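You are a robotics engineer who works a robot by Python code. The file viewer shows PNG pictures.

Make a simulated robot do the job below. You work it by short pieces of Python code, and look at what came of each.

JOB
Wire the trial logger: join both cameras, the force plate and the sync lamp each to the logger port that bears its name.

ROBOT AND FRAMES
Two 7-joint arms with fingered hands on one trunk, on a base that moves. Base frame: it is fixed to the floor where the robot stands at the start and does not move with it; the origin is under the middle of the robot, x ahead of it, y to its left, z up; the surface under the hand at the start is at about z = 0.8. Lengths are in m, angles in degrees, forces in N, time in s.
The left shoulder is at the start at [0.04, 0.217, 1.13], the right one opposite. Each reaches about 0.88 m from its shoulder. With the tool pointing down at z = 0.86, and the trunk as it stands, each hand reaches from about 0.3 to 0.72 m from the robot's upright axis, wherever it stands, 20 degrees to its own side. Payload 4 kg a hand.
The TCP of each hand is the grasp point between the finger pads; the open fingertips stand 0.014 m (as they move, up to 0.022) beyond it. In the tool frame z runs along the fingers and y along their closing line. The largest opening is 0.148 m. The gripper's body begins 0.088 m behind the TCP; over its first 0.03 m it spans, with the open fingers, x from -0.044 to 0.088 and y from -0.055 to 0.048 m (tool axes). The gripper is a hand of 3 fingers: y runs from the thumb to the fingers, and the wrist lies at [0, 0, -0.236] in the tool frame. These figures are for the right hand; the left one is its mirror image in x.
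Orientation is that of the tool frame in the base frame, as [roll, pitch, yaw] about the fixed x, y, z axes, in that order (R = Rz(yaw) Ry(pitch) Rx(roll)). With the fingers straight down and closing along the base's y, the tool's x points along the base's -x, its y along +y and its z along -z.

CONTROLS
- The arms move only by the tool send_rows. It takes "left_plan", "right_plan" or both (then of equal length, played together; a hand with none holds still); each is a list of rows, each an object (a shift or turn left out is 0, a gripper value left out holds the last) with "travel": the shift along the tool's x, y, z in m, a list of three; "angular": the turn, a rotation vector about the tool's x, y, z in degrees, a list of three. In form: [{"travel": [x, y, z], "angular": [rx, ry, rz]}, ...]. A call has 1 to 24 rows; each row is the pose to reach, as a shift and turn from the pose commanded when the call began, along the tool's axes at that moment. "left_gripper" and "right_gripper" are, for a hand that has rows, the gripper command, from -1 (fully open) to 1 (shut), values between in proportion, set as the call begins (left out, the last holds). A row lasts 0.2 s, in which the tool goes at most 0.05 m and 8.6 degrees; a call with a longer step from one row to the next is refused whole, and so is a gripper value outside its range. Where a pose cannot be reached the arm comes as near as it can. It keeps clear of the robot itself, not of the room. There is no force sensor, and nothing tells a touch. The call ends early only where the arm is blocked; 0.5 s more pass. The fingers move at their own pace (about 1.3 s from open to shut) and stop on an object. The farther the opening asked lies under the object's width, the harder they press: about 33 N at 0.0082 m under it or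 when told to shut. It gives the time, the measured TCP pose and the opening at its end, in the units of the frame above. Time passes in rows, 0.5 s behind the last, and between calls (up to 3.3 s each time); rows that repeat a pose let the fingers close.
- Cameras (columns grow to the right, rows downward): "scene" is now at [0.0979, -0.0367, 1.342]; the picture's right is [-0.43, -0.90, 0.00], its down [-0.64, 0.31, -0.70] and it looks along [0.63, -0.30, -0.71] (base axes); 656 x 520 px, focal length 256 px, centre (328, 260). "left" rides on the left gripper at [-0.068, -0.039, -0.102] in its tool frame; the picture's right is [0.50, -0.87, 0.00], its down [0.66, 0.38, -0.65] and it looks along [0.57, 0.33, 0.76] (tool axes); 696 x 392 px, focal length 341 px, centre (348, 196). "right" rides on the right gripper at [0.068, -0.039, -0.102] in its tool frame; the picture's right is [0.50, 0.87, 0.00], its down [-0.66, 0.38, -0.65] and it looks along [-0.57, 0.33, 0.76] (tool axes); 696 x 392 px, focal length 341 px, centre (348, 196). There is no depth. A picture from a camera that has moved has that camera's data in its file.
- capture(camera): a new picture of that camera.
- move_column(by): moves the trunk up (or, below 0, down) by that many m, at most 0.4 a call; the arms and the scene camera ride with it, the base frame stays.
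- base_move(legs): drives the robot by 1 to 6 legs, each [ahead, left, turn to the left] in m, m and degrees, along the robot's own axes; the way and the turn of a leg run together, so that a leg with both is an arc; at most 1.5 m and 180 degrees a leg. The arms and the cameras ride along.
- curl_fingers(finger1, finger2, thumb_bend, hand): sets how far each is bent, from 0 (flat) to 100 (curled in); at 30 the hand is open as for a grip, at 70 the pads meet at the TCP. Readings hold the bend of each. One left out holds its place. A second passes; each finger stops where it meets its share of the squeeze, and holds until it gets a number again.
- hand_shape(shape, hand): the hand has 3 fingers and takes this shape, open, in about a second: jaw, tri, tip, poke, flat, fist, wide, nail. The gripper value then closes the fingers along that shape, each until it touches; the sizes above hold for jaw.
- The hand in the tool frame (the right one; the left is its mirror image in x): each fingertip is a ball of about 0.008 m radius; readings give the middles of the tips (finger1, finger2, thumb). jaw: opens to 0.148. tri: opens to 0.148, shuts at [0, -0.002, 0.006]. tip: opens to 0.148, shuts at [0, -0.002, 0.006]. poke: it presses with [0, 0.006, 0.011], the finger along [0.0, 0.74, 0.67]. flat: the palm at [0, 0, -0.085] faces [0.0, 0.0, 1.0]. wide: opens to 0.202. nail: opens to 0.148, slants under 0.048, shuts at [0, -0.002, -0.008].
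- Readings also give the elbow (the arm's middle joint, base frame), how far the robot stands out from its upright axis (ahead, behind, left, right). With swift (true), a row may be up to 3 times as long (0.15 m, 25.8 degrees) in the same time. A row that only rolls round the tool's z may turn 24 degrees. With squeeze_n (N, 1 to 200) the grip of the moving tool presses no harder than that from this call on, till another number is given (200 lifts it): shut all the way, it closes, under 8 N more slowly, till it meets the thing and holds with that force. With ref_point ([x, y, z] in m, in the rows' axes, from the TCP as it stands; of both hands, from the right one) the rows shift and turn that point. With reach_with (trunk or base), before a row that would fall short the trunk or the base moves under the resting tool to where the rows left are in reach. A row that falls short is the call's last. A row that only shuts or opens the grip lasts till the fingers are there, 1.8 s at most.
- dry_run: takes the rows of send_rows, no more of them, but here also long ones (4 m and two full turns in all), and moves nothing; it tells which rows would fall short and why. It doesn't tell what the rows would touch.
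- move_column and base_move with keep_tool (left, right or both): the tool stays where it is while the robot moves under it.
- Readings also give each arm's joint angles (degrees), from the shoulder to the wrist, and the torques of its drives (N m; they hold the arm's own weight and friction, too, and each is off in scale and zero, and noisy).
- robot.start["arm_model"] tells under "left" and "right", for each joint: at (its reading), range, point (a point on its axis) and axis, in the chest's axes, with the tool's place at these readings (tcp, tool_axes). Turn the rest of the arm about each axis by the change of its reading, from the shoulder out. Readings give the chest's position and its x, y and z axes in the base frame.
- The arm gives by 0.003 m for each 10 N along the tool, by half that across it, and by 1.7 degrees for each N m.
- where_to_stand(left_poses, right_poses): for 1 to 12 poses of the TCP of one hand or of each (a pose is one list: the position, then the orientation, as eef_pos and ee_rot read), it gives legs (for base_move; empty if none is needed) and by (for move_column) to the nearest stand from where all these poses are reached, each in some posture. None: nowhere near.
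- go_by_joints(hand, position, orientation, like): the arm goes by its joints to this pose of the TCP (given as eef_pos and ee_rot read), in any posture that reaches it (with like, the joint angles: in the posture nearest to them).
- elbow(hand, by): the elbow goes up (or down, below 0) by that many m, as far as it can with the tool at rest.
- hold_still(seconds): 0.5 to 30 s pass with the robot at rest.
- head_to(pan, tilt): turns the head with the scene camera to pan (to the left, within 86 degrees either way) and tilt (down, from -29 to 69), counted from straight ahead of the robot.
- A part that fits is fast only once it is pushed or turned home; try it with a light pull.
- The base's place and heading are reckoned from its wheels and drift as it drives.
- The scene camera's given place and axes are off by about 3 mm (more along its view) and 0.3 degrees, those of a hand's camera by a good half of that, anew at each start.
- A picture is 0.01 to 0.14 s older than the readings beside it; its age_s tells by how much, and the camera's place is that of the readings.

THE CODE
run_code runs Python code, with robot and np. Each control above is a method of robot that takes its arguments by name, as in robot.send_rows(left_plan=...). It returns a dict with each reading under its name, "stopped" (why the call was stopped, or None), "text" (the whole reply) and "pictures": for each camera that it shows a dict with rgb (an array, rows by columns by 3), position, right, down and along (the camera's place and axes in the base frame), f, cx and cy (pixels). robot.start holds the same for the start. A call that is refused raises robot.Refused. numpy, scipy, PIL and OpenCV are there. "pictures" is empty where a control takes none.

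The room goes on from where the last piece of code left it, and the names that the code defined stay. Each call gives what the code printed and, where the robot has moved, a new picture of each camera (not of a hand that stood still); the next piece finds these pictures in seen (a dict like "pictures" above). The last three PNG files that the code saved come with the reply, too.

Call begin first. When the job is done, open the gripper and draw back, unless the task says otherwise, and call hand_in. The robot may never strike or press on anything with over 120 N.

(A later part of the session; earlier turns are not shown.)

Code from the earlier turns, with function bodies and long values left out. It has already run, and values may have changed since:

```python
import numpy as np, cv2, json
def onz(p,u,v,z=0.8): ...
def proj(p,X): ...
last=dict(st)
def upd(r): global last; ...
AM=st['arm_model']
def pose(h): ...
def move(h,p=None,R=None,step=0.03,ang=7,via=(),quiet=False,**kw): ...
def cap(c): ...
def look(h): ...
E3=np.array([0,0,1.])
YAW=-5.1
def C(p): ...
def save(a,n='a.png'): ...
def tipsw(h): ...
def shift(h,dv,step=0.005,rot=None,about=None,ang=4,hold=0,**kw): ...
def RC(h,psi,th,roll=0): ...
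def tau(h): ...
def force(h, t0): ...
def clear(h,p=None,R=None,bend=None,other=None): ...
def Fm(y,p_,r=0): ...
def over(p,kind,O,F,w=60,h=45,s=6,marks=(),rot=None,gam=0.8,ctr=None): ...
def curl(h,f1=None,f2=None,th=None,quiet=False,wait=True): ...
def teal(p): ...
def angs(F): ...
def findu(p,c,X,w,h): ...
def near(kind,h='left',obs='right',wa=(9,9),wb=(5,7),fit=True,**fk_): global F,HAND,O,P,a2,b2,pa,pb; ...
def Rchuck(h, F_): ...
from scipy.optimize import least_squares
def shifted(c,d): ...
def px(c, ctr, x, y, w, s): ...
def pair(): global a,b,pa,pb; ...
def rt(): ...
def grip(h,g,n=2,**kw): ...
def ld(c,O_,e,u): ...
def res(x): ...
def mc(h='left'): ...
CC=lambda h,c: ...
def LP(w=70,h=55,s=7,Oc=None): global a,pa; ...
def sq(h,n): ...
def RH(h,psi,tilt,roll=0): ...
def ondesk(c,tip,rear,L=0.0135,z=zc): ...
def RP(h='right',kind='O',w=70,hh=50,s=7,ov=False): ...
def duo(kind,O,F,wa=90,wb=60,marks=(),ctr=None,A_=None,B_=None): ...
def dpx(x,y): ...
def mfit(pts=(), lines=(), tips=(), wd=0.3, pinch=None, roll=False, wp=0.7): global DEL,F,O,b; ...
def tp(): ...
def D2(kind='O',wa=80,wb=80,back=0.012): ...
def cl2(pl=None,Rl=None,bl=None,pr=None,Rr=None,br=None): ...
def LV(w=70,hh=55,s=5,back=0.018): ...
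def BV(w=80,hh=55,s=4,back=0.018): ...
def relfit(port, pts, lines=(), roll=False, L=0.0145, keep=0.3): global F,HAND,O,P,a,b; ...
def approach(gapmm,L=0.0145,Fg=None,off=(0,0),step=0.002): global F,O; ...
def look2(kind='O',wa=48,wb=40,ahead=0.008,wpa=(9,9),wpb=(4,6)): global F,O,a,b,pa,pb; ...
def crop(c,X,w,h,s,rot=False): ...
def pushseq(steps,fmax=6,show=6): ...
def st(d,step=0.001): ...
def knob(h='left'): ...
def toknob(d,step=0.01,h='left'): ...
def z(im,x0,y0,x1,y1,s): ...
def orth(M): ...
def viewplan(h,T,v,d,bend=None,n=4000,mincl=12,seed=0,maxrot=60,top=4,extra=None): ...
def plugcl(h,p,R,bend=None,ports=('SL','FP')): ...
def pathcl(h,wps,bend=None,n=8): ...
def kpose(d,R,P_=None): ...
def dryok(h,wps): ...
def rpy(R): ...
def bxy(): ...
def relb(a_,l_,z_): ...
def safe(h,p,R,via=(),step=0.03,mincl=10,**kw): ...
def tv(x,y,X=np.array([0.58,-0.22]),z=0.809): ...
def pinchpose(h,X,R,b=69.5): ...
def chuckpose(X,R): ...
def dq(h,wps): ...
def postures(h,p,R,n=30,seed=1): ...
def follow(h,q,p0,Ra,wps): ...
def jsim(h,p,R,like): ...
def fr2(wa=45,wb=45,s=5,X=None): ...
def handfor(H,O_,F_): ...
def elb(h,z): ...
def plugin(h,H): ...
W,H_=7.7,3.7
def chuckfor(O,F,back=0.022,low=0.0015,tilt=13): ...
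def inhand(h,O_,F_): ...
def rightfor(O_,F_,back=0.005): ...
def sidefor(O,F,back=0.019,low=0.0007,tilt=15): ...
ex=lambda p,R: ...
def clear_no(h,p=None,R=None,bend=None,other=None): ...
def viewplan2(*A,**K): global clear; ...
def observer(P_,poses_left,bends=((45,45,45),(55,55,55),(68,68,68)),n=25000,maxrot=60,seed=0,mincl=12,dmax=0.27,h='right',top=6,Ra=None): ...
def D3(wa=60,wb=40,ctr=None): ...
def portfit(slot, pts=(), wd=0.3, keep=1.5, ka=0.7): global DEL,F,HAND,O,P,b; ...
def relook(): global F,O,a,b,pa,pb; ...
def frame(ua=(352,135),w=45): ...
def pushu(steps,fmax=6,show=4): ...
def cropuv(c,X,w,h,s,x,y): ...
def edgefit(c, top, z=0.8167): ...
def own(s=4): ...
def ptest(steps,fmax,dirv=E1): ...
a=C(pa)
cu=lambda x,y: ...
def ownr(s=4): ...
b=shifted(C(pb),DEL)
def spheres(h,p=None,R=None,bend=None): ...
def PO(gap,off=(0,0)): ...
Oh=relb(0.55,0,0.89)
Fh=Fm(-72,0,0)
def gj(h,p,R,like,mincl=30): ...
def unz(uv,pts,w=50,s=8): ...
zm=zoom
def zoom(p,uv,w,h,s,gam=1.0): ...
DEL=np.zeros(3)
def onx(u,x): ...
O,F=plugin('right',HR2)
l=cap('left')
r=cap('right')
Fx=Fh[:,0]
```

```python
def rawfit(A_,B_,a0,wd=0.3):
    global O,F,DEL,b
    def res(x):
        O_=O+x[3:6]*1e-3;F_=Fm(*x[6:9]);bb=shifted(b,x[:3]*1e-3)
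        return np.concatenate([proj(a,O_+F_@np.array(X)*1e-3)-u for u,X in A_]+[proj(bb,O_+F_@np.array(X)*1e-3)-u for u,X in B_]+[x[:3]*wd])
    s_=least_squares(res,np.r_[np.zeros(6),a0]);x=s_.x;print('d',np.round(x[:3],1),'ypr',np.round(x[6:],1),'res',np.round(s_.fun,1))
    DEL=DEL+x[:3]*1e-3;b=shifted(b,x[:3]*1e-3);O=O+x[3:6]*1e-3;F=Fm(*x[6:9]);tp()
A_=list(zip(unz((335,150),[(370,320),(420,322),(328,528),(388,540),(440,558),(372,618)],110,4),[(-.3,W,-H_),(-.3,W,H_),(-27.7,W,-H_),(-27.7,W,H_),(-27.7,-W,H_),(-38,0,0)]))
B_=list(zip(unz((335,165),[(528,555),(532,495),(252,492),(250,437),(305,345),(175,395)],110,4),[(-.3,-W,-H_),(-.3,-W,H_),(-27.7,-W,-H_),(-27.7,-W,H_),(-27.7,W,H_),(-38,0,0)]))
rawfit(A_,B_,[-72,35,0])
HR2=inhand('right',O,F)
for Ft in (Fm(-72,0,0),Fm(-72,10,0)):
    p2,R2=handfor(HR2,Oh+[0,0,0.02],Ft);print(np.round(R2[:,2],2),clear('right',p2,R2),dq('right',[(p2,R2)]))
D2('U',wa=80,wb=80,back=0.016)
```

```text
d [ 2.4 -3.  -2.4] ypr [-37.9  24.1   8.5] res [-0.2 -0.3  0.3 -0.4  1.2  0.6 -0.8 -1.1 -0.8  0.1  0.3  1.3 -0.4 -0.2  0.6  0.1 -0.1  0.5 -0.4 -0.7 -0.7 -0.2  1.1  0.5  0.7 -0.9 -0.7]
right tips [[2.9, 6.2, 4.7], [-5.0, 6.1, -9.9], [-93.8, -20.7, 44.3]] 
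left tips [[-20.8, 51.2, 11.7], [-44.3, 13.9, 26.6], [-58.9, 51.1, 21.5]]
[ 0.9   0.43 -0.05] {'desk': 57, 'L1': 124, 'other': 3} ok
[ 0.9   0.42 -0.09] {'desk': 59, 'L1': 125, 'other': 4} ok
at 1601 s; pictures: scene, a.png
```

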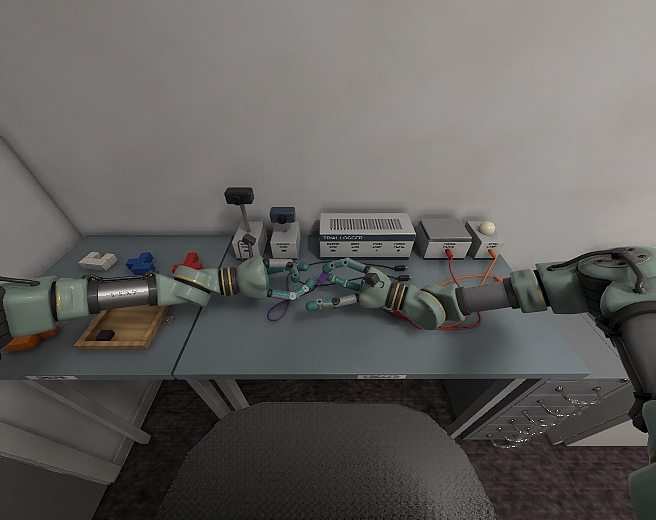

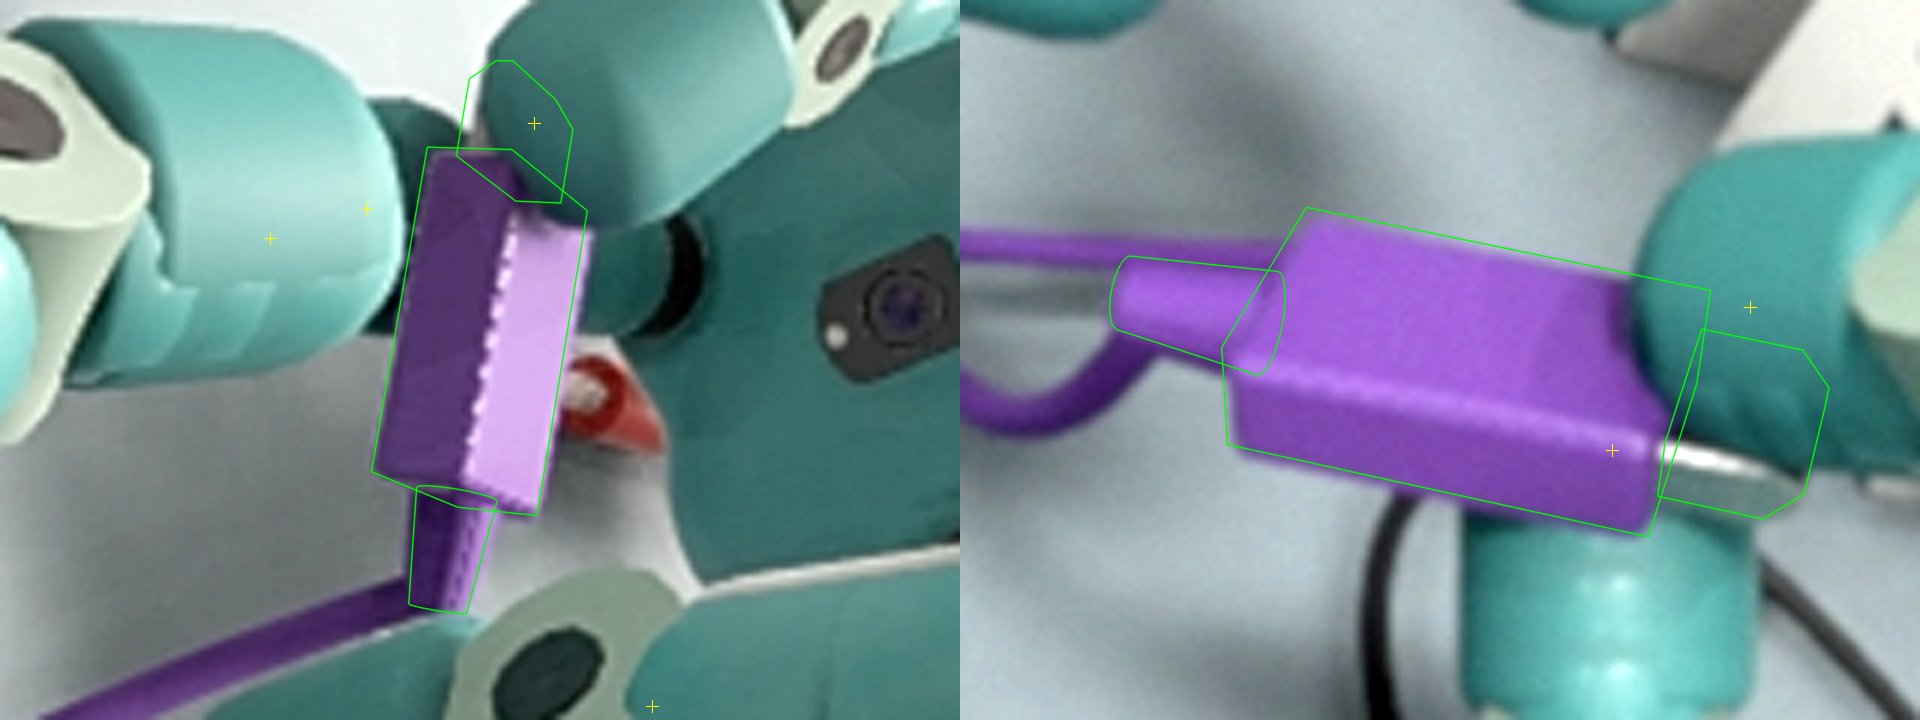

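```python
p_,R_=pose('left');print(safe('left',p_+[0,0.10,0.06],R_,step=0.02,mincl=5));print(last['left_elbow'],last['left_joint angles'])
HR2=inhand('right',O,F);DEL=np.zeros(3)
for yw in (-130,-150,-165):
    Ft=Fm(yw,8,-90);Ot=np.array([0.53,-0.04,0.816]);p2,R2=handfor(HR2,Ot,Ft);w=[(p2+[0,0,0.06],R2),(p2,R2)]
    print(yw,np.round(R2[:,2],2),pathcl('right',w),dq('right',w),follow('right',np.array(last['right_joint angles']),*pose('right'),w))
```

```text
left at [0.5517 0.0641 0.97  ] err mm [-0.5  0.7 -0.2] deg [0. 0. 0.] q [93.4, 61.7, -116.8, 104.8, 13.7, 35.5, -136.5]
True
[0.3011, 0.4638, 1.1134] [93.4, 61.7, -116.8, 104.8, 13.7, 35.5, -136.5]
-130 [ 0.02  0.1  -0.99] {'desk': -1, 'L1': 129, 'other': 19, 'MChead': 135, 'MC': 71} ok (array([  78.3371,    6.9429,  -84.1572,   80.0863,  111.5847, -104.562 ,  -99.7735]), np.float64(0.0), 20, np.float64(1.014))
-150 [ 0.06  0.08 -0.99] {'desk': -1, 'L1': 70, 'other': 25, 'MChead': 97, 'MC': 69} ok (array([  79.3319,    7.3754,  -86.0319,   81.9432,  109.9973, -102.9781,  -78.6657]), np.float64(0.0), 19, np.float64(1.0))
-165 [ 0.08  0.07 -0.99] {'desk': -1, 'L1': 63, 'other': 29, 'MChead': 94} ok (array([  79.905 ,    7.3818,  -87.102 ,   82.9742,  109.1094, -102.8156,  -62.4632]), np.float64(0.0), 18, np.float64(0.988))
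at 1604 s; pictures: scene, left
```

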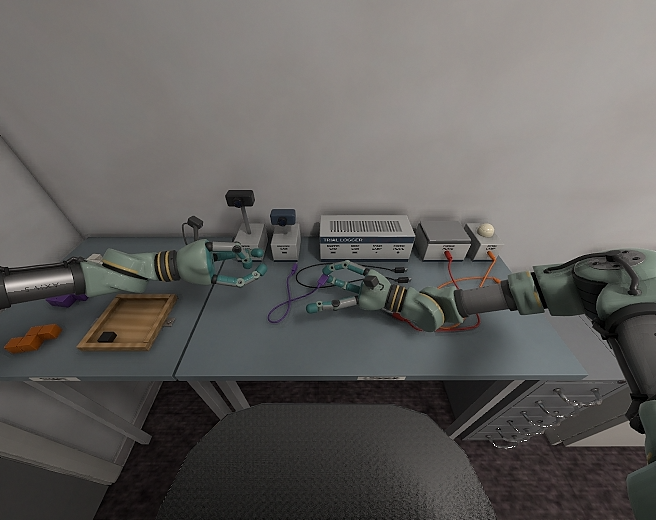

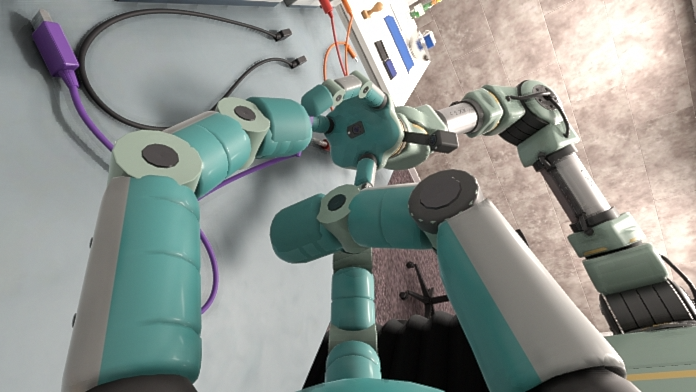

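```python
p_,R_=pose('left');safe('left',p_+[0,0.04,0.01],R_,step=0.02)
Ft=Fm(-145,14,-90);Ot=np.array([0.52,-0.06,0.8175]);p2,R2=handfor(HR2,Ot,Ft);w=[(p2+[0,0,0.06],R2),(p2,R2)]
print(pathcl('right',w),dq('right',w))
move('right',*w[0],step=0.012,ang=5);i1=ownr(3)
move('right',*w[1],step=0.008);i2=ownr(3);print(tipsw('right'))
save(np.hstack([i1,i2]))
```

```text
left at [0.5521 0.1016 0.979 ] err mm [ 0.4 -2.5 -1. ] deg [0. 0. 0.] q [96.7, 65.7, -119.3, 102.5, 7.0, 42.4, -133.1]
{'desk': 0, 'L1': 74, 'other': 67, 'MChead': 120, 'MC': 86} ok
right at [ 0.5251 -0.0585  0.8769] err mm [-0.7  0.5  0.6] deg [-0.1 -0.4  0. ] q [97.8, 7.4, -102.5, 82.1, 130.1, -94.1, -89.1]
right at [ 0.5268 -0.0588  0.8158] err mm [ 1.   0.2 -0.5] deg [-0.2  0.5  0.1] q [90.8, 6.6, -103.4, 79.6, 123.5, -91.1, -91.1]
[[ 0.5198 -0.0659  0.8114]
 [ 0.5213 -0.05    0.8106]
 [ 0.6266 -0.0501  0.8134]]
at 1615 s; pictures: scene, right, left, a.png
```

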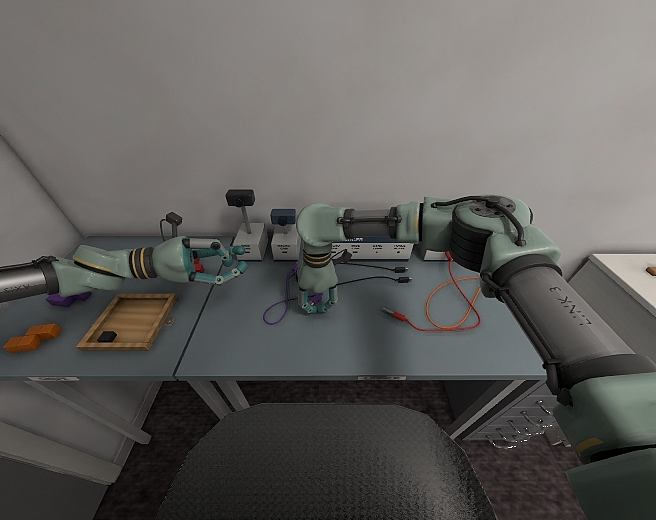

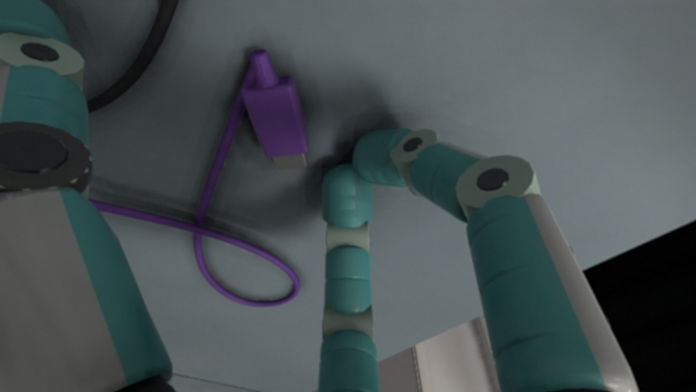

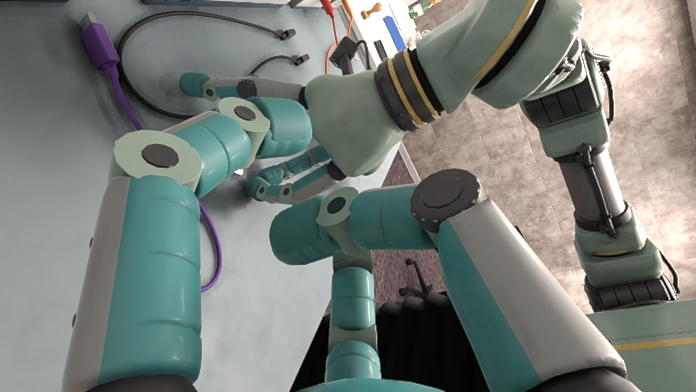

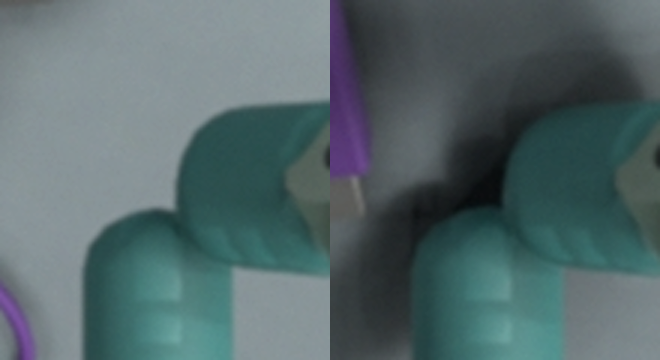

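```python
cr=C(look('right'));UV=np.array([275,110]);i1=zm(cr,UV,w=70,s=6,g=1.8)
shift('right',[0,0,0.05],step=0.015)
cr2=C(look('right'));X=onz(cr,278,120,0.808);print(X);UV2=np.round(proj(cr2,X)).astype(int)
save(np.hstack([i1,zm(cr2,UV2,w=70,s=6,g=1.5)]))
```

```text
[ 0.5602 -0.0608  0.808 ]
Traceback (most recent call last):
  File "code349", line 4, in <module>
    save(np.hstack([i1,zm(cr2,UV2,w=70,s=6,g=1.5)]))
                       ~~^^^^^^^^^^^^^^^^^^^^^^^^
  File "code328", line 7, in zoom
    def zoom(c,uv,w=50,s=8,g=1.3): return np.clip(cv2.resize(c['rgb'][uv[1]-w:uv[1]+w,uv[0]-w:uv[0]+w],None,fx=s,fy=s,interpolation=cv2.INTER_CUBIC)*g,0,255).astype(np.uint8)
                                                  ~~~~~~~~~~^^^^^^^^^^^^^^^^^^^^^^^^^^^^^^^^^^^^^^^^^^^^^^^^^^^^^^^^^^^^^^^^^^^^^^^^^^^^^^^^^^^^^^^^
cv2.error: OpenCV(4.12.0) /io/opencv/modules/imgproc/src/resize.cpp:4208: error: (-215:Assertion failed) !ssize.empty() in function 'resize'
at 1617 s; pictures: scene, right
```

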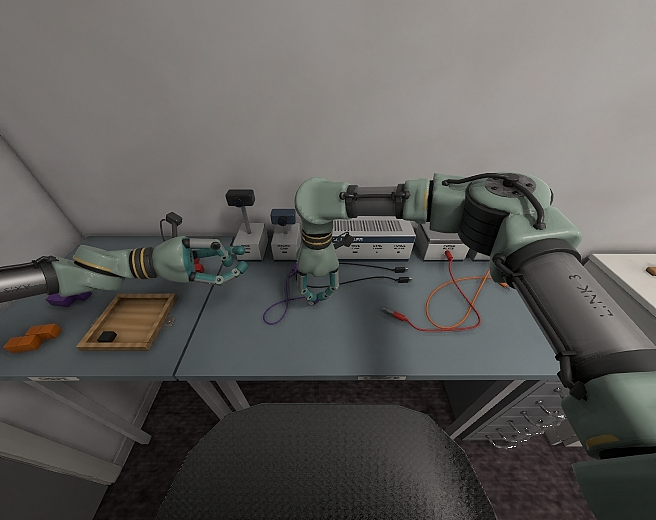

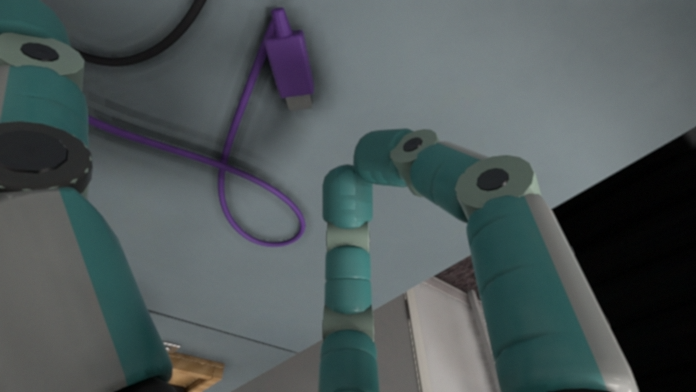

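```python
def zm(c,uv,w=50,s=8,g=1.3): return np.clip(zoom(c,uv,w,w,s)*g,0,255).astype(np.uint8)
save(np.hstack([i1,zm(cr2,UV2,w=70,s=6,g=1.5)]));print(UV2)
```

```text
[289  60]
at 1617 s; pictures: a.png
```

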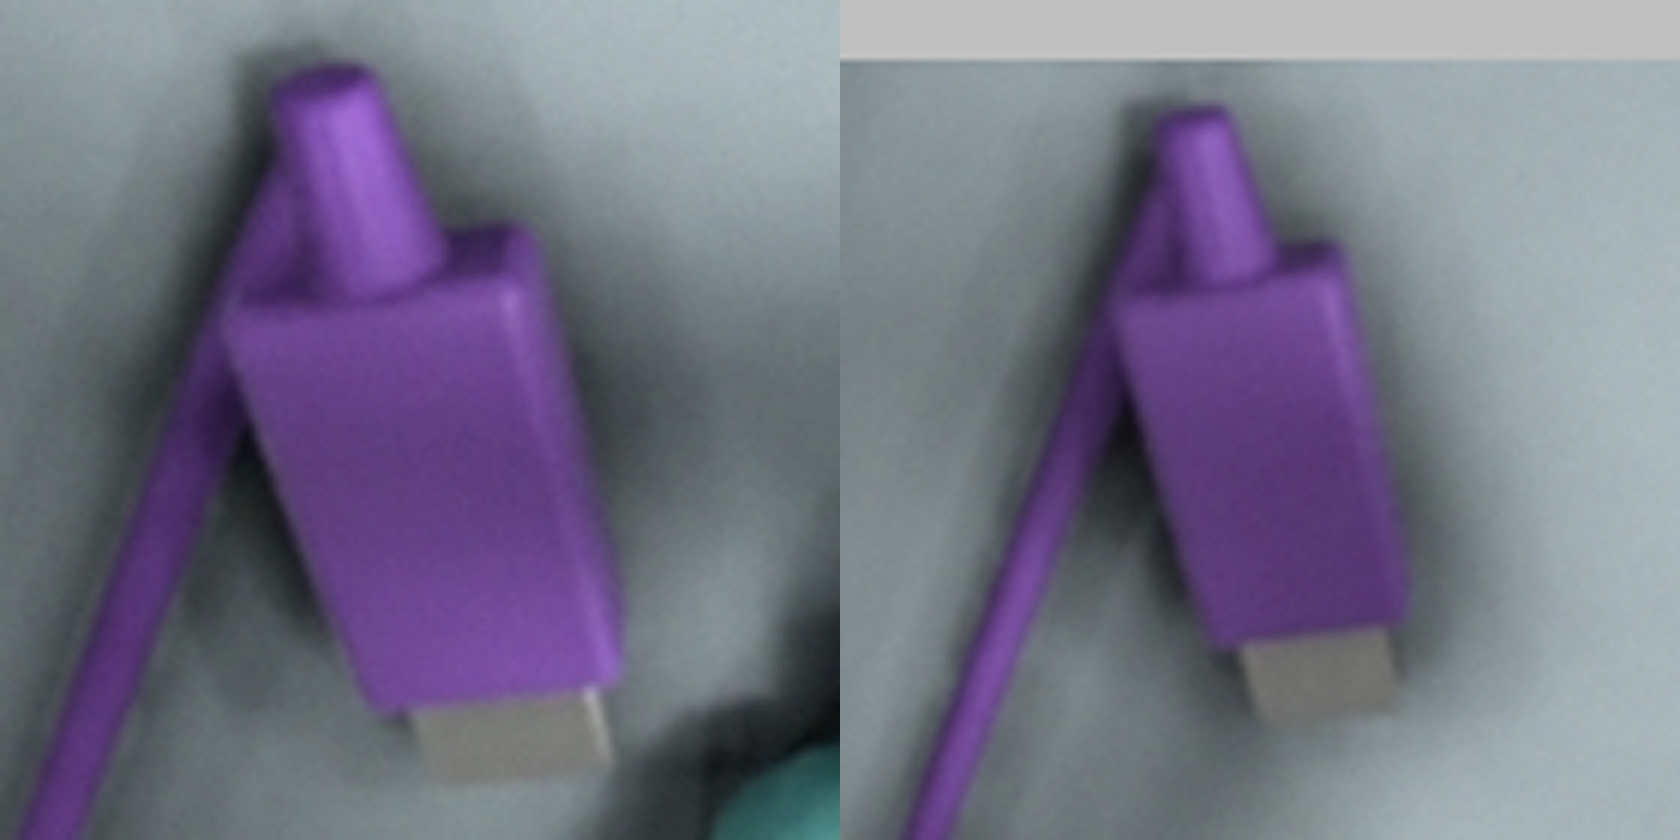

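```python
def fit2(views,O0,a0,wz=0):
    # views: [(cam,[(uv,X)])]; the later cameras may be shifted a little
    n=len(views)
    def res(x):
        O_=O0+x[:3]*1e-3;F_=Fm(*x[3:6]);r=[]
        for k,(c_,pts) in enumerate(views):
            cc=c_ if k==0 else shifted(c_,x[3+3*k:6+3*k]*1e-3)
            r+=[proj(cc,O_+F_@np.array(X)*1e-3)-u for u,X in pts]
        r.append(x[6:]*0.5)
        if wz:
            Cn=np.array([[xx,yy,zz] for xx in(0,-28) for yy in(-8,8) for zz in(-4,4)])*1e-3@F_.T+O_;r.append([wz*1e3*(Cn[:,2].min()-0.801)])
        return np.concatenate(r)
    s_=least_squares(res,np.r_[np.zeros(3),a0,np.zeros(3*n-3)]);x=s_.x;print('ypr',np.round(x[3:6],1),'d',np.round(x[6:],1),'res',np.round(s_.fun,1))
    return O0+x[:3]*1e-3,Fm(*x[3:6])
XS=[(-.3,-W,H_),(-.3,W,H_),(-27.7,-W,H_),(-27.7,W,H_),(-27.7,W,-H_),(-38,0,0),(9.5,-5.8,0.7),(9.5,5.8,0.7)]
v1=list(zip(unz(UV,[(370,712),(610,682),(225,322),(512,298),(530,232),(322,80),(438,786),(614,766)],70,6),XS))
v2=list(zip(unz(UV2,[(378,648),(560,624),(275,308),(490,280),(503,245),(355,112),(425,722),(558,707)],70,6),XS))
O,F=fit2([(cr,v1),(cr2,v2)],np.array([0.555,-0.045,0.806]),[100,-5,0],wz=1);print(O)
for X in [(0,8,-4),(0,-8,-4),(-28,8,-4),(-28,-8,-4),(-20,8,0),(-20,-8,0)]: print(X,np.round((O+F@np.array(X)*1e-3)[2]*1e3-801,1))
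```

```text
ypr [135.6  -3.4   0.7] d [ 1.4 -1.1 -1.1] res [-0.1 -1.  -0.4  0.6  0.8 -0.  -0.3 -0.6 -1.  -1.1  0.5  1.6  0.8 -0.4 -0.5  0.6 -0.8 -0.8 -0.   0.1  0.7 -0.6  0.1  0.1 -0.7 -1.  -0.   1.1  0.3  0.2  0.4
  0.6  0.7 -0.5 -0.5  1.4]
[ 0.551  -0.0499  0.8065]
(0, 8, -4) 1.6
(0, -8, -4) 1.4
(-28, 8, -4) 3.3
(-28, -8, -4) 3.1
(-20, 8, 0) 6.8
(-20, -8, 0) 6.6
at 1617 s; pictures: none, as the robot has not moved
```

```python
print(AM['right']['range'])
yaw=angs(F)[0]
R=RC('right',yaw,90);print(np.round(R,2),np.round(R@[0,-1,0],2),F[:,0])
pp=pinchpose('right',np.r_[(O-F[:,0]*0.004)[:2],0.809],R,65)
p_,R_=pose('right');y0=np.degrees(np.arctan2(*(R_@[0,-1,0])[1::-1]))-YAW;print(y0,last['right_joint angles'])
up=np.r_[pp[:2],0.89]
wps=[(np.r_[p_[:2],0.89],RC('right',y0,90))]+[(up,RC('right',y,90)) for y in np.linspace(y0,yaw-360,5)[1:]]
curl('right',60,60,50)
print(pathcl('right',wps),dq('right',wps),follow('right',np.array(last['right_joint angles']),p_,R_,wps))
```

```text
[[-66.0, 170.0], [-23.0, 147.0], [-147.0, 147.0], [2.0, 144.0], [-164.0, 164.0], [-164.0, 164.0], [-172.0, 172.0]]
[[ 0.76  0.   -0.65]
 [ 0.65 -0.    0.76]
 [ 0.   -1.   -0.  ]] [-0.  0.  1.] [-0.6477  0.7595 -0.0601]
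9.691667374903199 [95.8, 7.2, -101.8, 80.9, 129.3, -94.9, -89.5]
bend [60.0, 60.0, 50.0] tips [[22.5, 13.6, 5.9], [-23.3, 12.8, 6.3], [-0.1, -44.6, 5.9]]
{'desk': 33, 'L1': -55, 'other': 0, 'MC': 95, 'WC': -26, 'WChead': -55, 'MChead': -55} : row 2, 3, 4, 5 (row 2: the arm would meet the robot's body; short by 0.006 m and 10.0 degrees; no clear po (array([  54.6051,    4.7869,  -24.4224,   48.713 , -164.    , -164.    , -172.    ]), np.float64(3.435), 0, np.float64(0.795))
at 1620 s; pictures: scene, right
```

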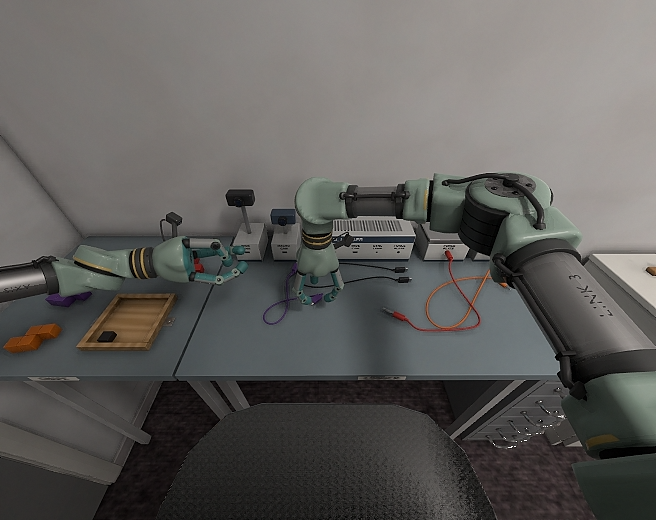

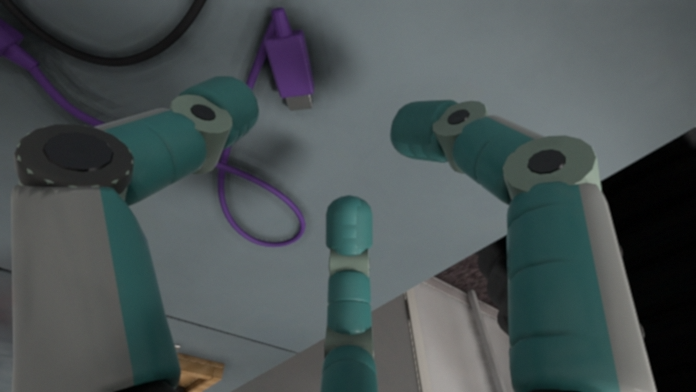

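```python
R=RC('right',yaw,0);print(np.round(R,2),np.round(R@[0,-1,0],2),F[:,0])
pp=pinchpose('right',np.r_[(O-F[:,0]*0.004)[:2],0.809],R,65)
up=np.r_[pp[:2],0.89]
wps=[(np.r_[p_[:2],0.89],RC('right',y0,0))]+[(up,RC('right',y,0)) for y in np.linspace(y0,yaw-360,5)[1:]]
print(pathcl('right',wps),dq('right',wps),follow('right',np.array(last['right_joint angles']),p_,R_,wps))
```

```text
[[ 0.76  0.65  0.  ]
 [ 0.65 -0.76 -0.  ]
 [ 0.    0.   -1.  ]] [-0.65  0.76 -0.  ] [-0.6477  0.7595 -0.0601]
{'desk': 53, 'L1': 101, 'other': 30, 'MC': 120} : row 5 (row 5: joint 6, 7 at its end (1 is at the shoulder); short by 0.002 m and 6.0 degrees; another post (array([ 96.8565,   3.6064, -99.5409,  74.3988, 129.8054, -99.8008, 144.7027]), np.float64(0.0), 27, np.float64(1.119))
at 1620 s; pictures: scene
```

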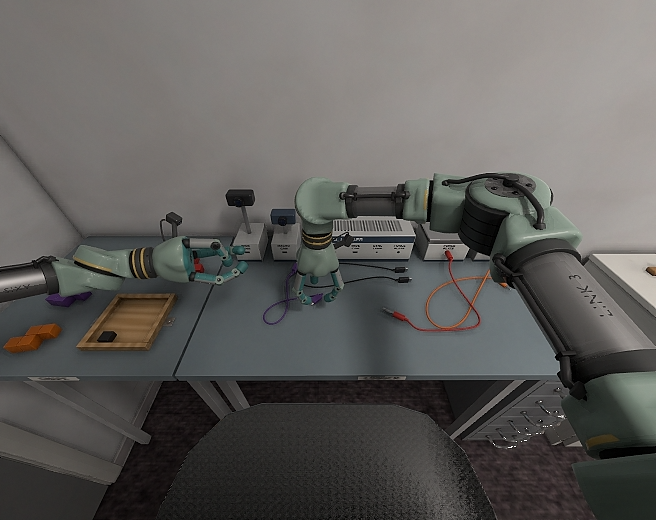

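```python
p_,R_=pose('left');safe('left',p_+[0,0.03,0.0],R_,step=0.02)
shift('right',[0,0,0.025],step=0.015)
gj('right',up,R,[96.9,3.6,-99.5,74.4,129.8,-99.8,144.7],mincl=25)
print(dq('right',[(pp+[0,0,0.02],R)]))
curl('right',61,61,45,quiet=True)
move('right',pp+[0,0,0.02],R,step=0.015);print(last['right_elbow'])
cr=C(look('right'));ctr=O-F[:,0]*0.010;UV=np.round(proj(cr,ctr)).astype(int)
save(over(cr,'U',O,F,w=70,h=60,s=7,rot=False,ctr=ctr,marks=list(tipsw('right'))))
```

```text
left at [0.5516 0.1315 0.9795] err mm [-0.7 -0.2  0.5] deg [0. 0. 0.] q [97.4, 67.9, -120.6, 99.6, 3.3, 48.1, -133.4]
target q [  96.    4. -100.   75.  129.  -99.  145.] 0.0 min clear {'desk': 71, 'L1': 108, 'other': 56, 'MC': 123} elbow z 1.156
right [ 0.5484 -0.0464  0.8896] [98.3, 3.5, -101.3, 75.3, 130.7, -98.0, 144.2] [0.4028, -0.2872, 1.162] None
ok
right at [ 0.5483 -0.0453  0.8352] err mm [0.4 1.  0.2] deg [-0.2 -0.2 -0.2] q [92.8, 3.0, -103.1, 74.8, 123.9, -93.5, 143.5]
[0.4023, -0.285, 1.1247]
at 1630 s; pictures: scene, right, left, a.png
```

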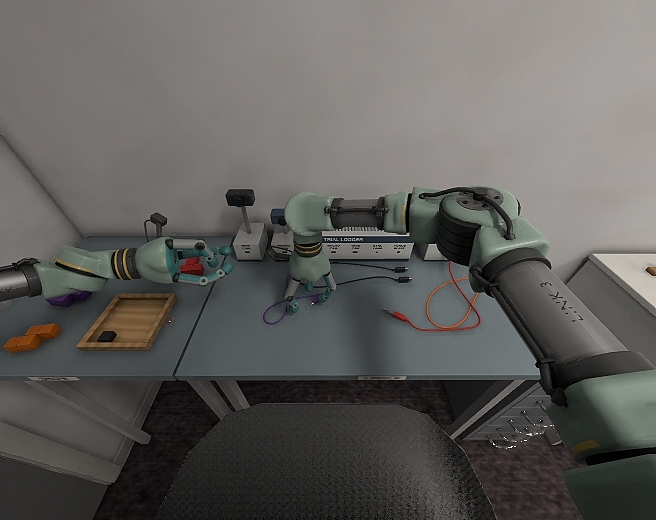

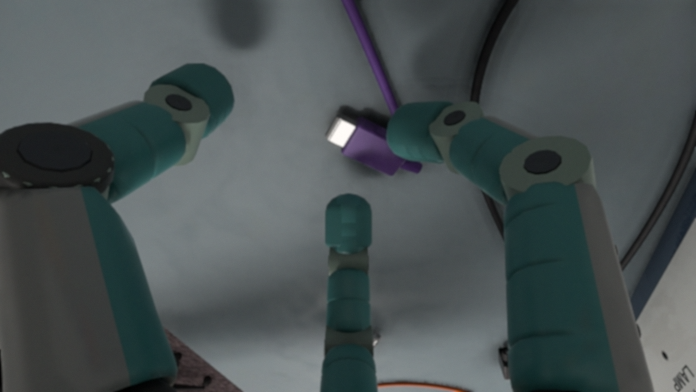

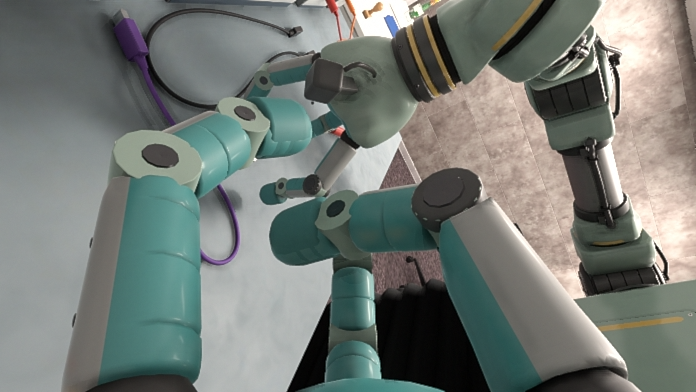

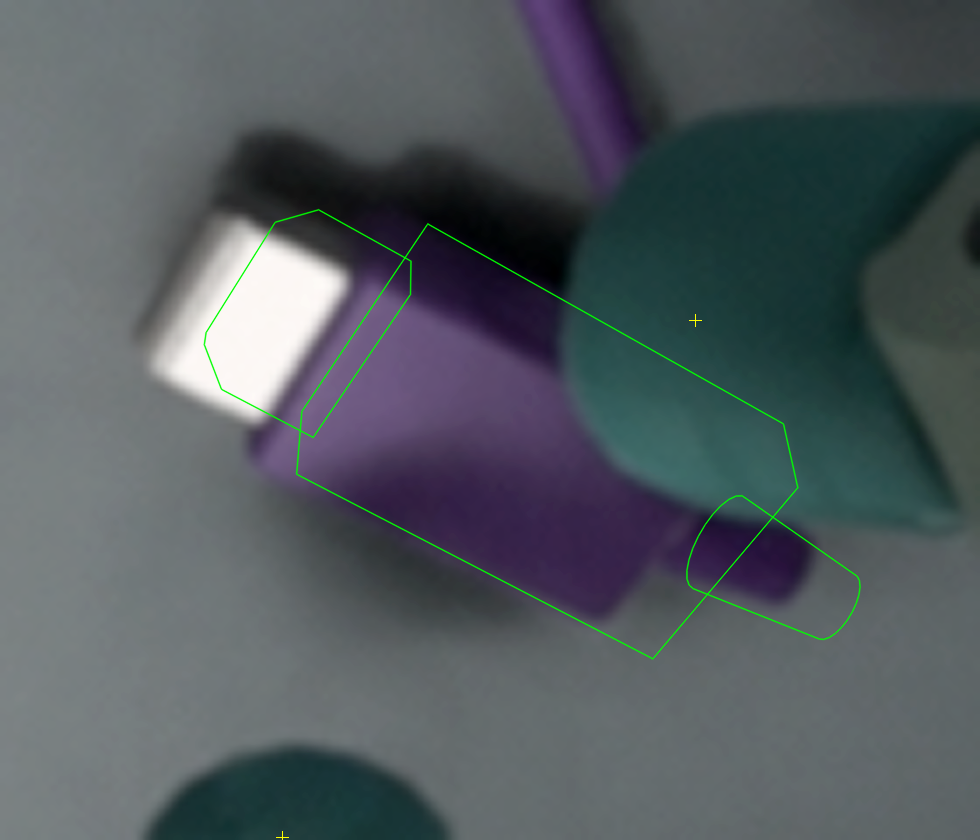

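```python
def unov(c_,ctr,pts,w,h,s):
    u=np.round(proj(c_,ctr)).astype(int);return [np.array([u[0]-w+(x+.5)/s-.5,u[1]-h+(y+.5)/s-.5]) for x,y in pts]
v1=list(zip(unov(cr,ctr,[(372,270),(248,458),(600,620),(378,208),(798,570)],70,60,7),[(-.3,-W,H_),(-.3,W,H_),(-27.7,W,H_),(-.3,-W,-H_),(-38,0,0)]))
O,F=fit2([(cr,v1)],O,angs(F),wz=3);print(O)
yaw=angs(F)[0];F=Fm(yaw,-3,0)
R=RC('right',yaw,0);pp=pinchpose('right',np.r_[(O-F[:,0]*0.004)[:2],0.809],R,65)
curl('right',63.5,63.5);sq('right',8)
move('right',pp+[0,0,0.008],R,step=0.005)
cr=C(look('right'));ctr=O-F[:,0]*0.010
print(np.round((tipsw('right')-O)@F*1e3,1))
save(over(cr,'U',O,F,w=70,h=60,s=7,rot=False,ctr=ctr,marks=list(tipsw('right'))))
```

```text
ypr [136.8  -2.   -3.1] d [] res [-0.3  0.3  0.7 -1.1  0.9  0.  -0.5  0.4 -0.8  0.3  0.1]
[ 0.548  -0.0476  0.8055]
bend [63.0, 63.0, 45.0] tips [[17.8, 10.4, 6.3], [-18.0, 10.3, 6.2], [0.2, -53.6, 6.1]]
right at [ 0.5449 -0.0458  0.8228] err mm [ 0.  -1.6 -0.2] deg [-0.2 -0.1 -0.2] q [91.6, 2.9, -103.4, 75.3, 122.3, -92.7, 142.7]
[[ -7.8 -16.8  10.2]
 [ -7.6  19.   10.4]
 [ 56.1   0.6  13.6]]
at 1634 s; pictures: scene, right, a.png
```

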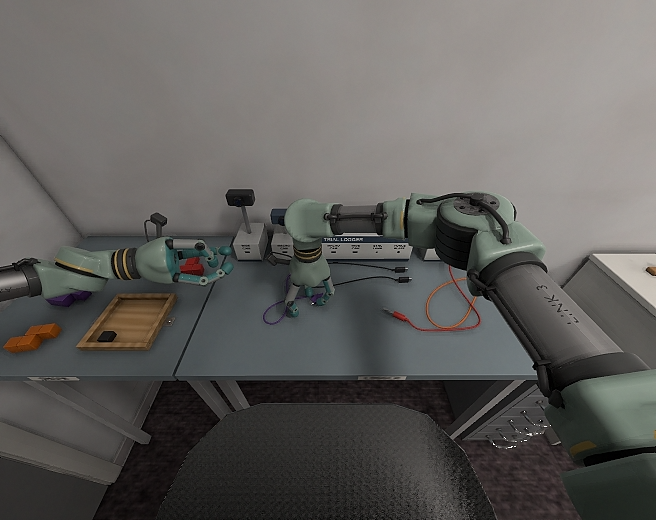

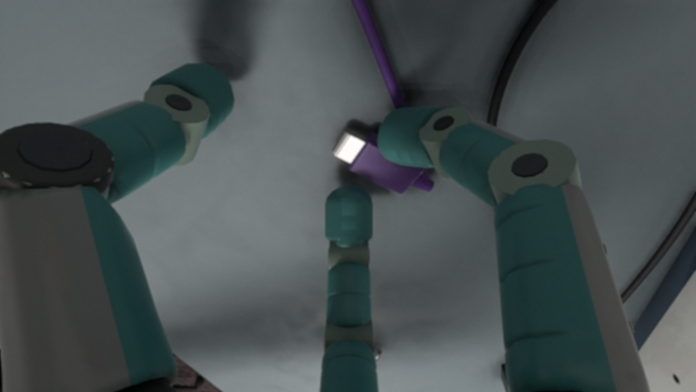

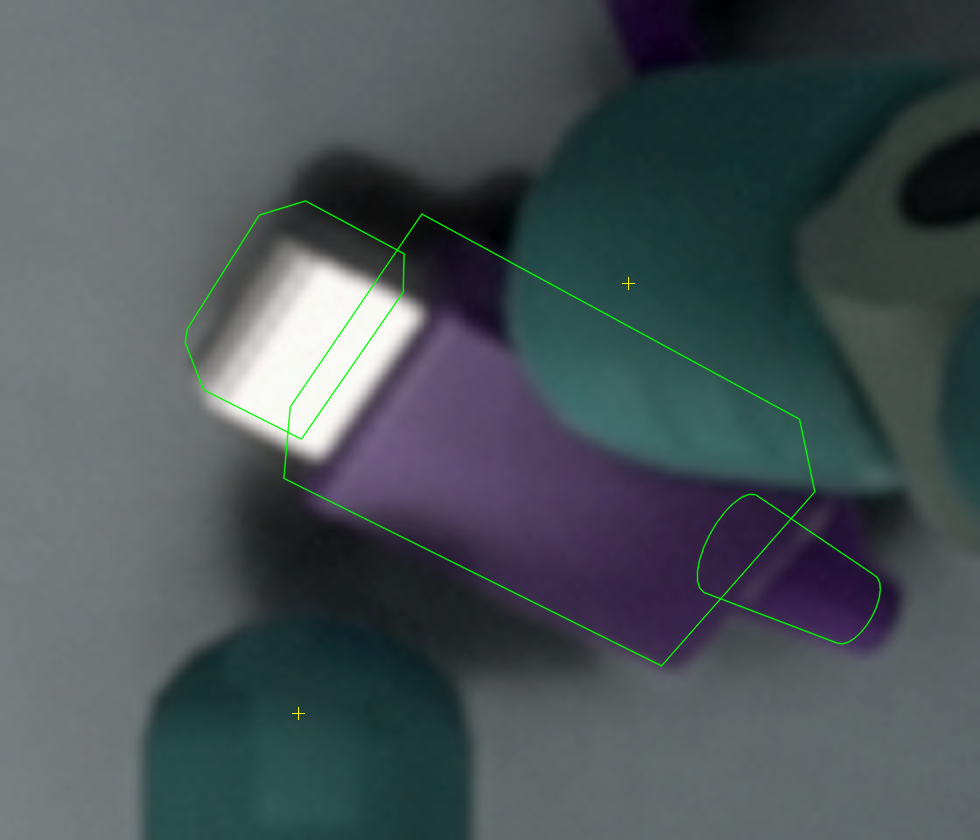

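```python
def steady(h,n=4,dt=0.5):
    T=[]
    for k in range(n):
        r=upd(robot.hold_still(seconds=dt));T.append(np.array(r[h+'_fingertips'])*1e3)
    T=np.array(T);print(h,'tips',np.round(T[-1],1).tolist(),'swing',np.round(np.ptp(T,axis=0).max(1),1));return np.ptp(T,axis=0).max()
def own2(s=3,g=1.4): return zm(cap('right'),(375,165),w=65,s=s,g=g)
shift('right',-F[:,1]*0.0005+[0,0,-0.005],step=0.003);t0=tau('right')
for k in range(6):
    shift('right',[0,0,-0.001]);f_=force('right',t0);print(np.round(tipsw('right')[:,2]*1e3,1),np.round(f_,1))
    if f_[2]>4: break
ims=[own2()]
for n in (64.7,65.7,66.7):
    curl('right',n,n);ims.append(own2())
steady('right')
save(np.hstack(ims))
```

```text
[810.5 810.7 810.5] [-0.1 -0.1 -0.7]
[810.4 810.6 810.4] [-0.4 -0.1 -0.2]
[809.4 809.3 809.1] [-0.1 -0.1  1.8]
[809.3 809.1 808.8] [-0.4 -0.5  3. ]
[809.3 808.8 808.5] [ 0.6 -0.5  6.3]
bend [64.0, 64.0, 45.0] tips [[17.2, 10.0, 5.3], [-17.3, 8.9, 6.7], [0.2, -53.6, 6.1]]
bend [64.0, 65.0, 45.0] tips [[17.2, 10.0, 5.3], [-14.4, 7.7, 5.9], [0.2, -53.6, 6.1]]
bend [63.0, 67.0, 45.0] tips [[17.3, 10.2, 7.2], [-13.0, 6.3, 6.0], [0.2, -53.6, 6.1]]
right tips [[17.3, 10.2, 7.2], [-13.0, 6.3, 6.0], [0.2, -53.6, 6.1]] swing [0. 0. 0.]
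at 1644 s; pictures: scene, right, a.png
```

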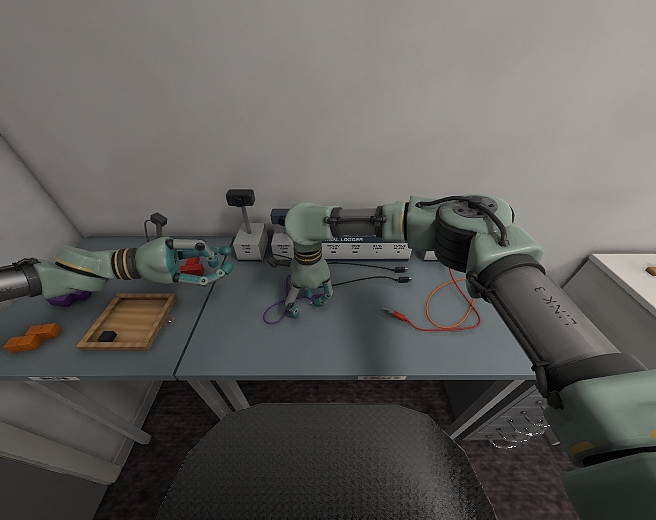

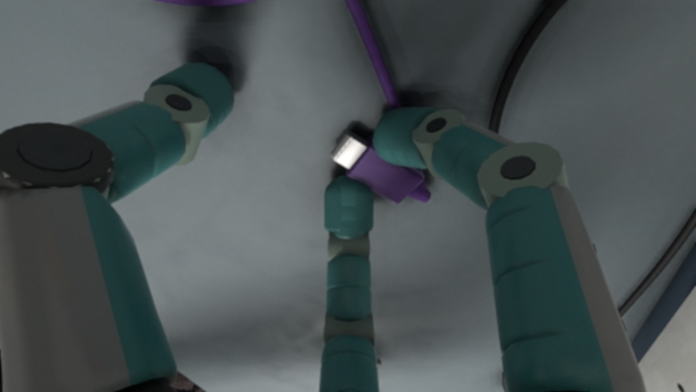

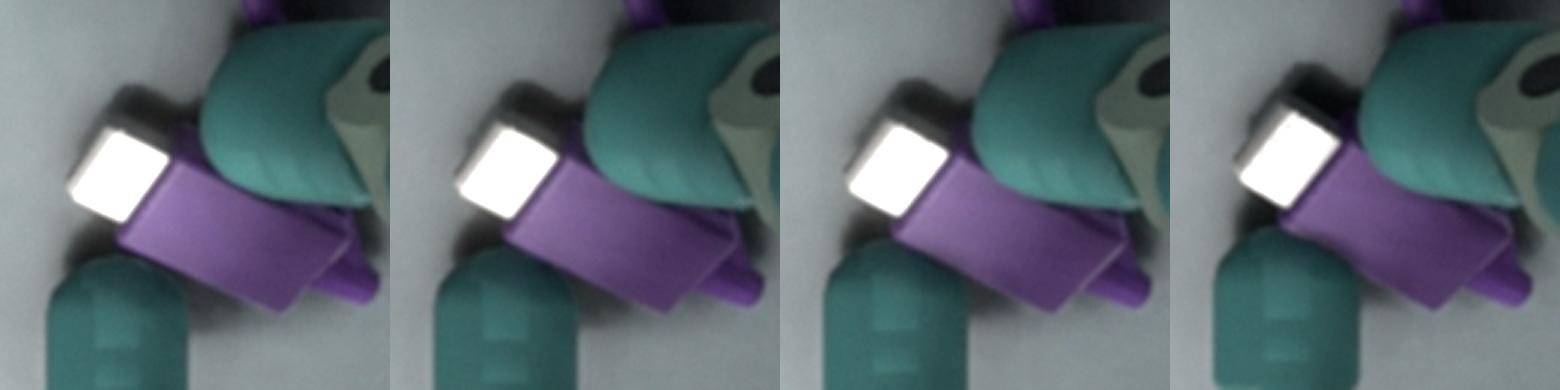

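```python
ims=[]
for dz in (0.002,0.002,0.004,0.008):
    shift('right',[0,0,dz],step=0.002);print(np.round(np.array(last['right_fingertips'][:2])*1e3,1).tolist());ims.append(own2())
steady('right')
save(np.hstack(ims))
```

```text
[[17.3, 10.2, 7.2], [-12.4, 6.5, 5.1]]
[[17.3, 10.2, 7.2], [-11.8, 8.3, 4.9]]
[[16.8, 8.0, 8.0], [-11.8, 8.3, 4.9]]
[[16.8, 8.0, 8.0], [-11.8, 8.3, 4.9]]
right tips [[16.8, 8.0, 8.0], [-11.8, 8.3, 4.9], [0.2, -53.6, 6.1]] swing [0. 0. 0.]
at 1650 s; pictures: scene, right, a.png
```

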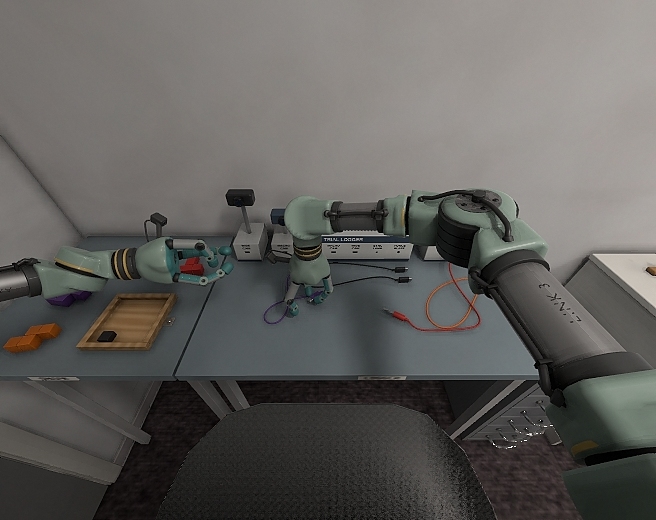

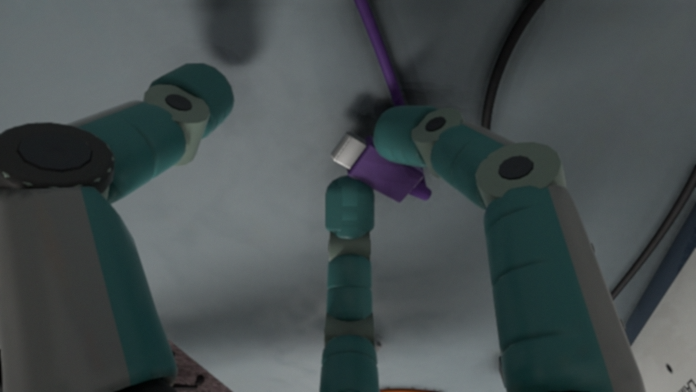

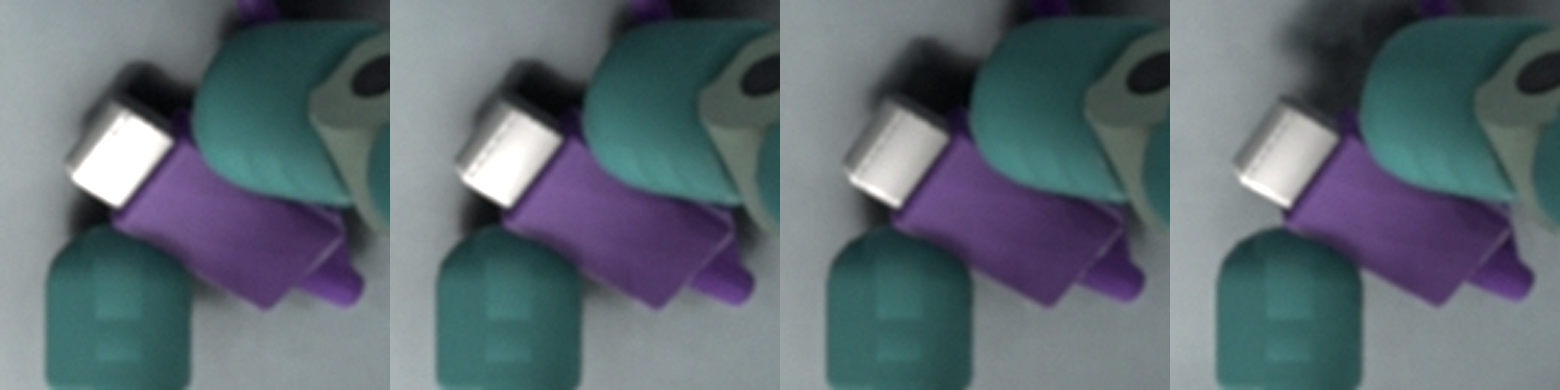

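```python
p_,R_=pose('right')
pt=np.array([0.575,-0.06,0.0])
wps=[(np.r_[p_[:2],0.85],R_)]+[(np.r_[p_[:2]+(pt[:2]-p_[:2])*k/4,0.85],RC('right',y,0)) for k,y in zip((1,2,3,4),np.linspace(yaw,340,5)[1:])]+[(np.r_[pt[:2],0.821],RC('right',340,0))]
print(pathcl('right',wps),dq('right',wps))
if dryok('right',wps):
    move('right',*wps[-1],via=wps[:-1],step=0.008,ang=7)
    ims=[own2()];steady('right',2)
    save(np.hstack(ims))
```

```text
{'desk': 2, 'MC': 99, 'other': 47, 'L1': 59} : row 5, 6 (row 5: joint 3, 5, 7 at its end (1 is at the shoulder); short by 0.002 m and 89.0 degrees; anoth
right hand would fall short: row 5, 6 (row 5: joint 3, 5, 7 at its end (1 is at the shoulder); short by 0.002 m and 89.0 degrees; another posture of the arm reaches the last pose; with reach_with the robot looks for a place from which the rows are in reach)
right fingertips at the last pose, as now bent (base frame): [[0.56, -0.072, 0.815], [0.573, -0.046, 0.818], [0.624, -0.083, 0.817]]
at 1650 s; pictures: scene
```

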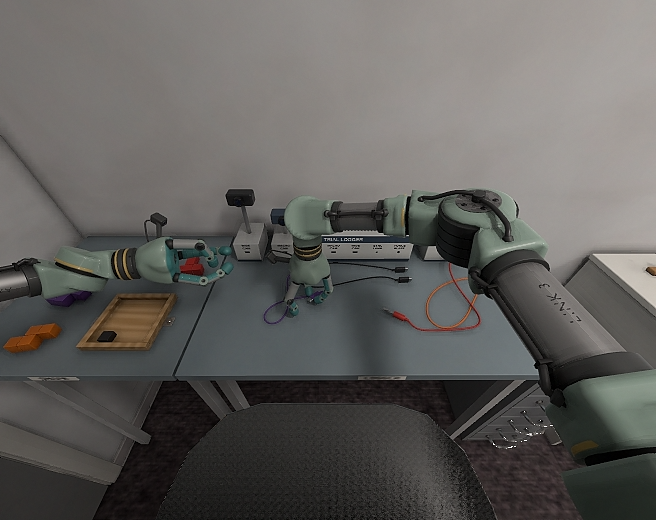

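```python
for part in (wps[:3],wps[3:]):
    if not dryok('right',part): break
    move('right',*part[-1],via=part[:-1],step=0.008,ang=7);print(last['right_elbow'])
steady('right',2);save(own2(5))
```

```text
right at [ 0.5593 -0.051   0.8514] err mm [-0.6  1.2  1.4] deg [ 0.4 -0.   0. ] q [83.8, 4.0, -84.3, 72.4, 119.8, -113.4, 46.7]
[0.4003, -0.2876, 1.0798]
right at [ 0.5748 -0.0612  0.8203] err mm [-0.2 -1.2 -0.7] deg [-0.2  0.3 -0.2] q [71.1, 0.5, -65.5, 66.7, 109.1, -129.8, -54.3]
[0.3883, -0.2651, 1.0086]
right tips [[16.8, 8.0, 8.0], [-11.9, 6.8, 4.8], [0.2, -53.6, 6.1]] swing [0. 0. 0.]
at 1660 s; pictures: scene, right, a.png
```

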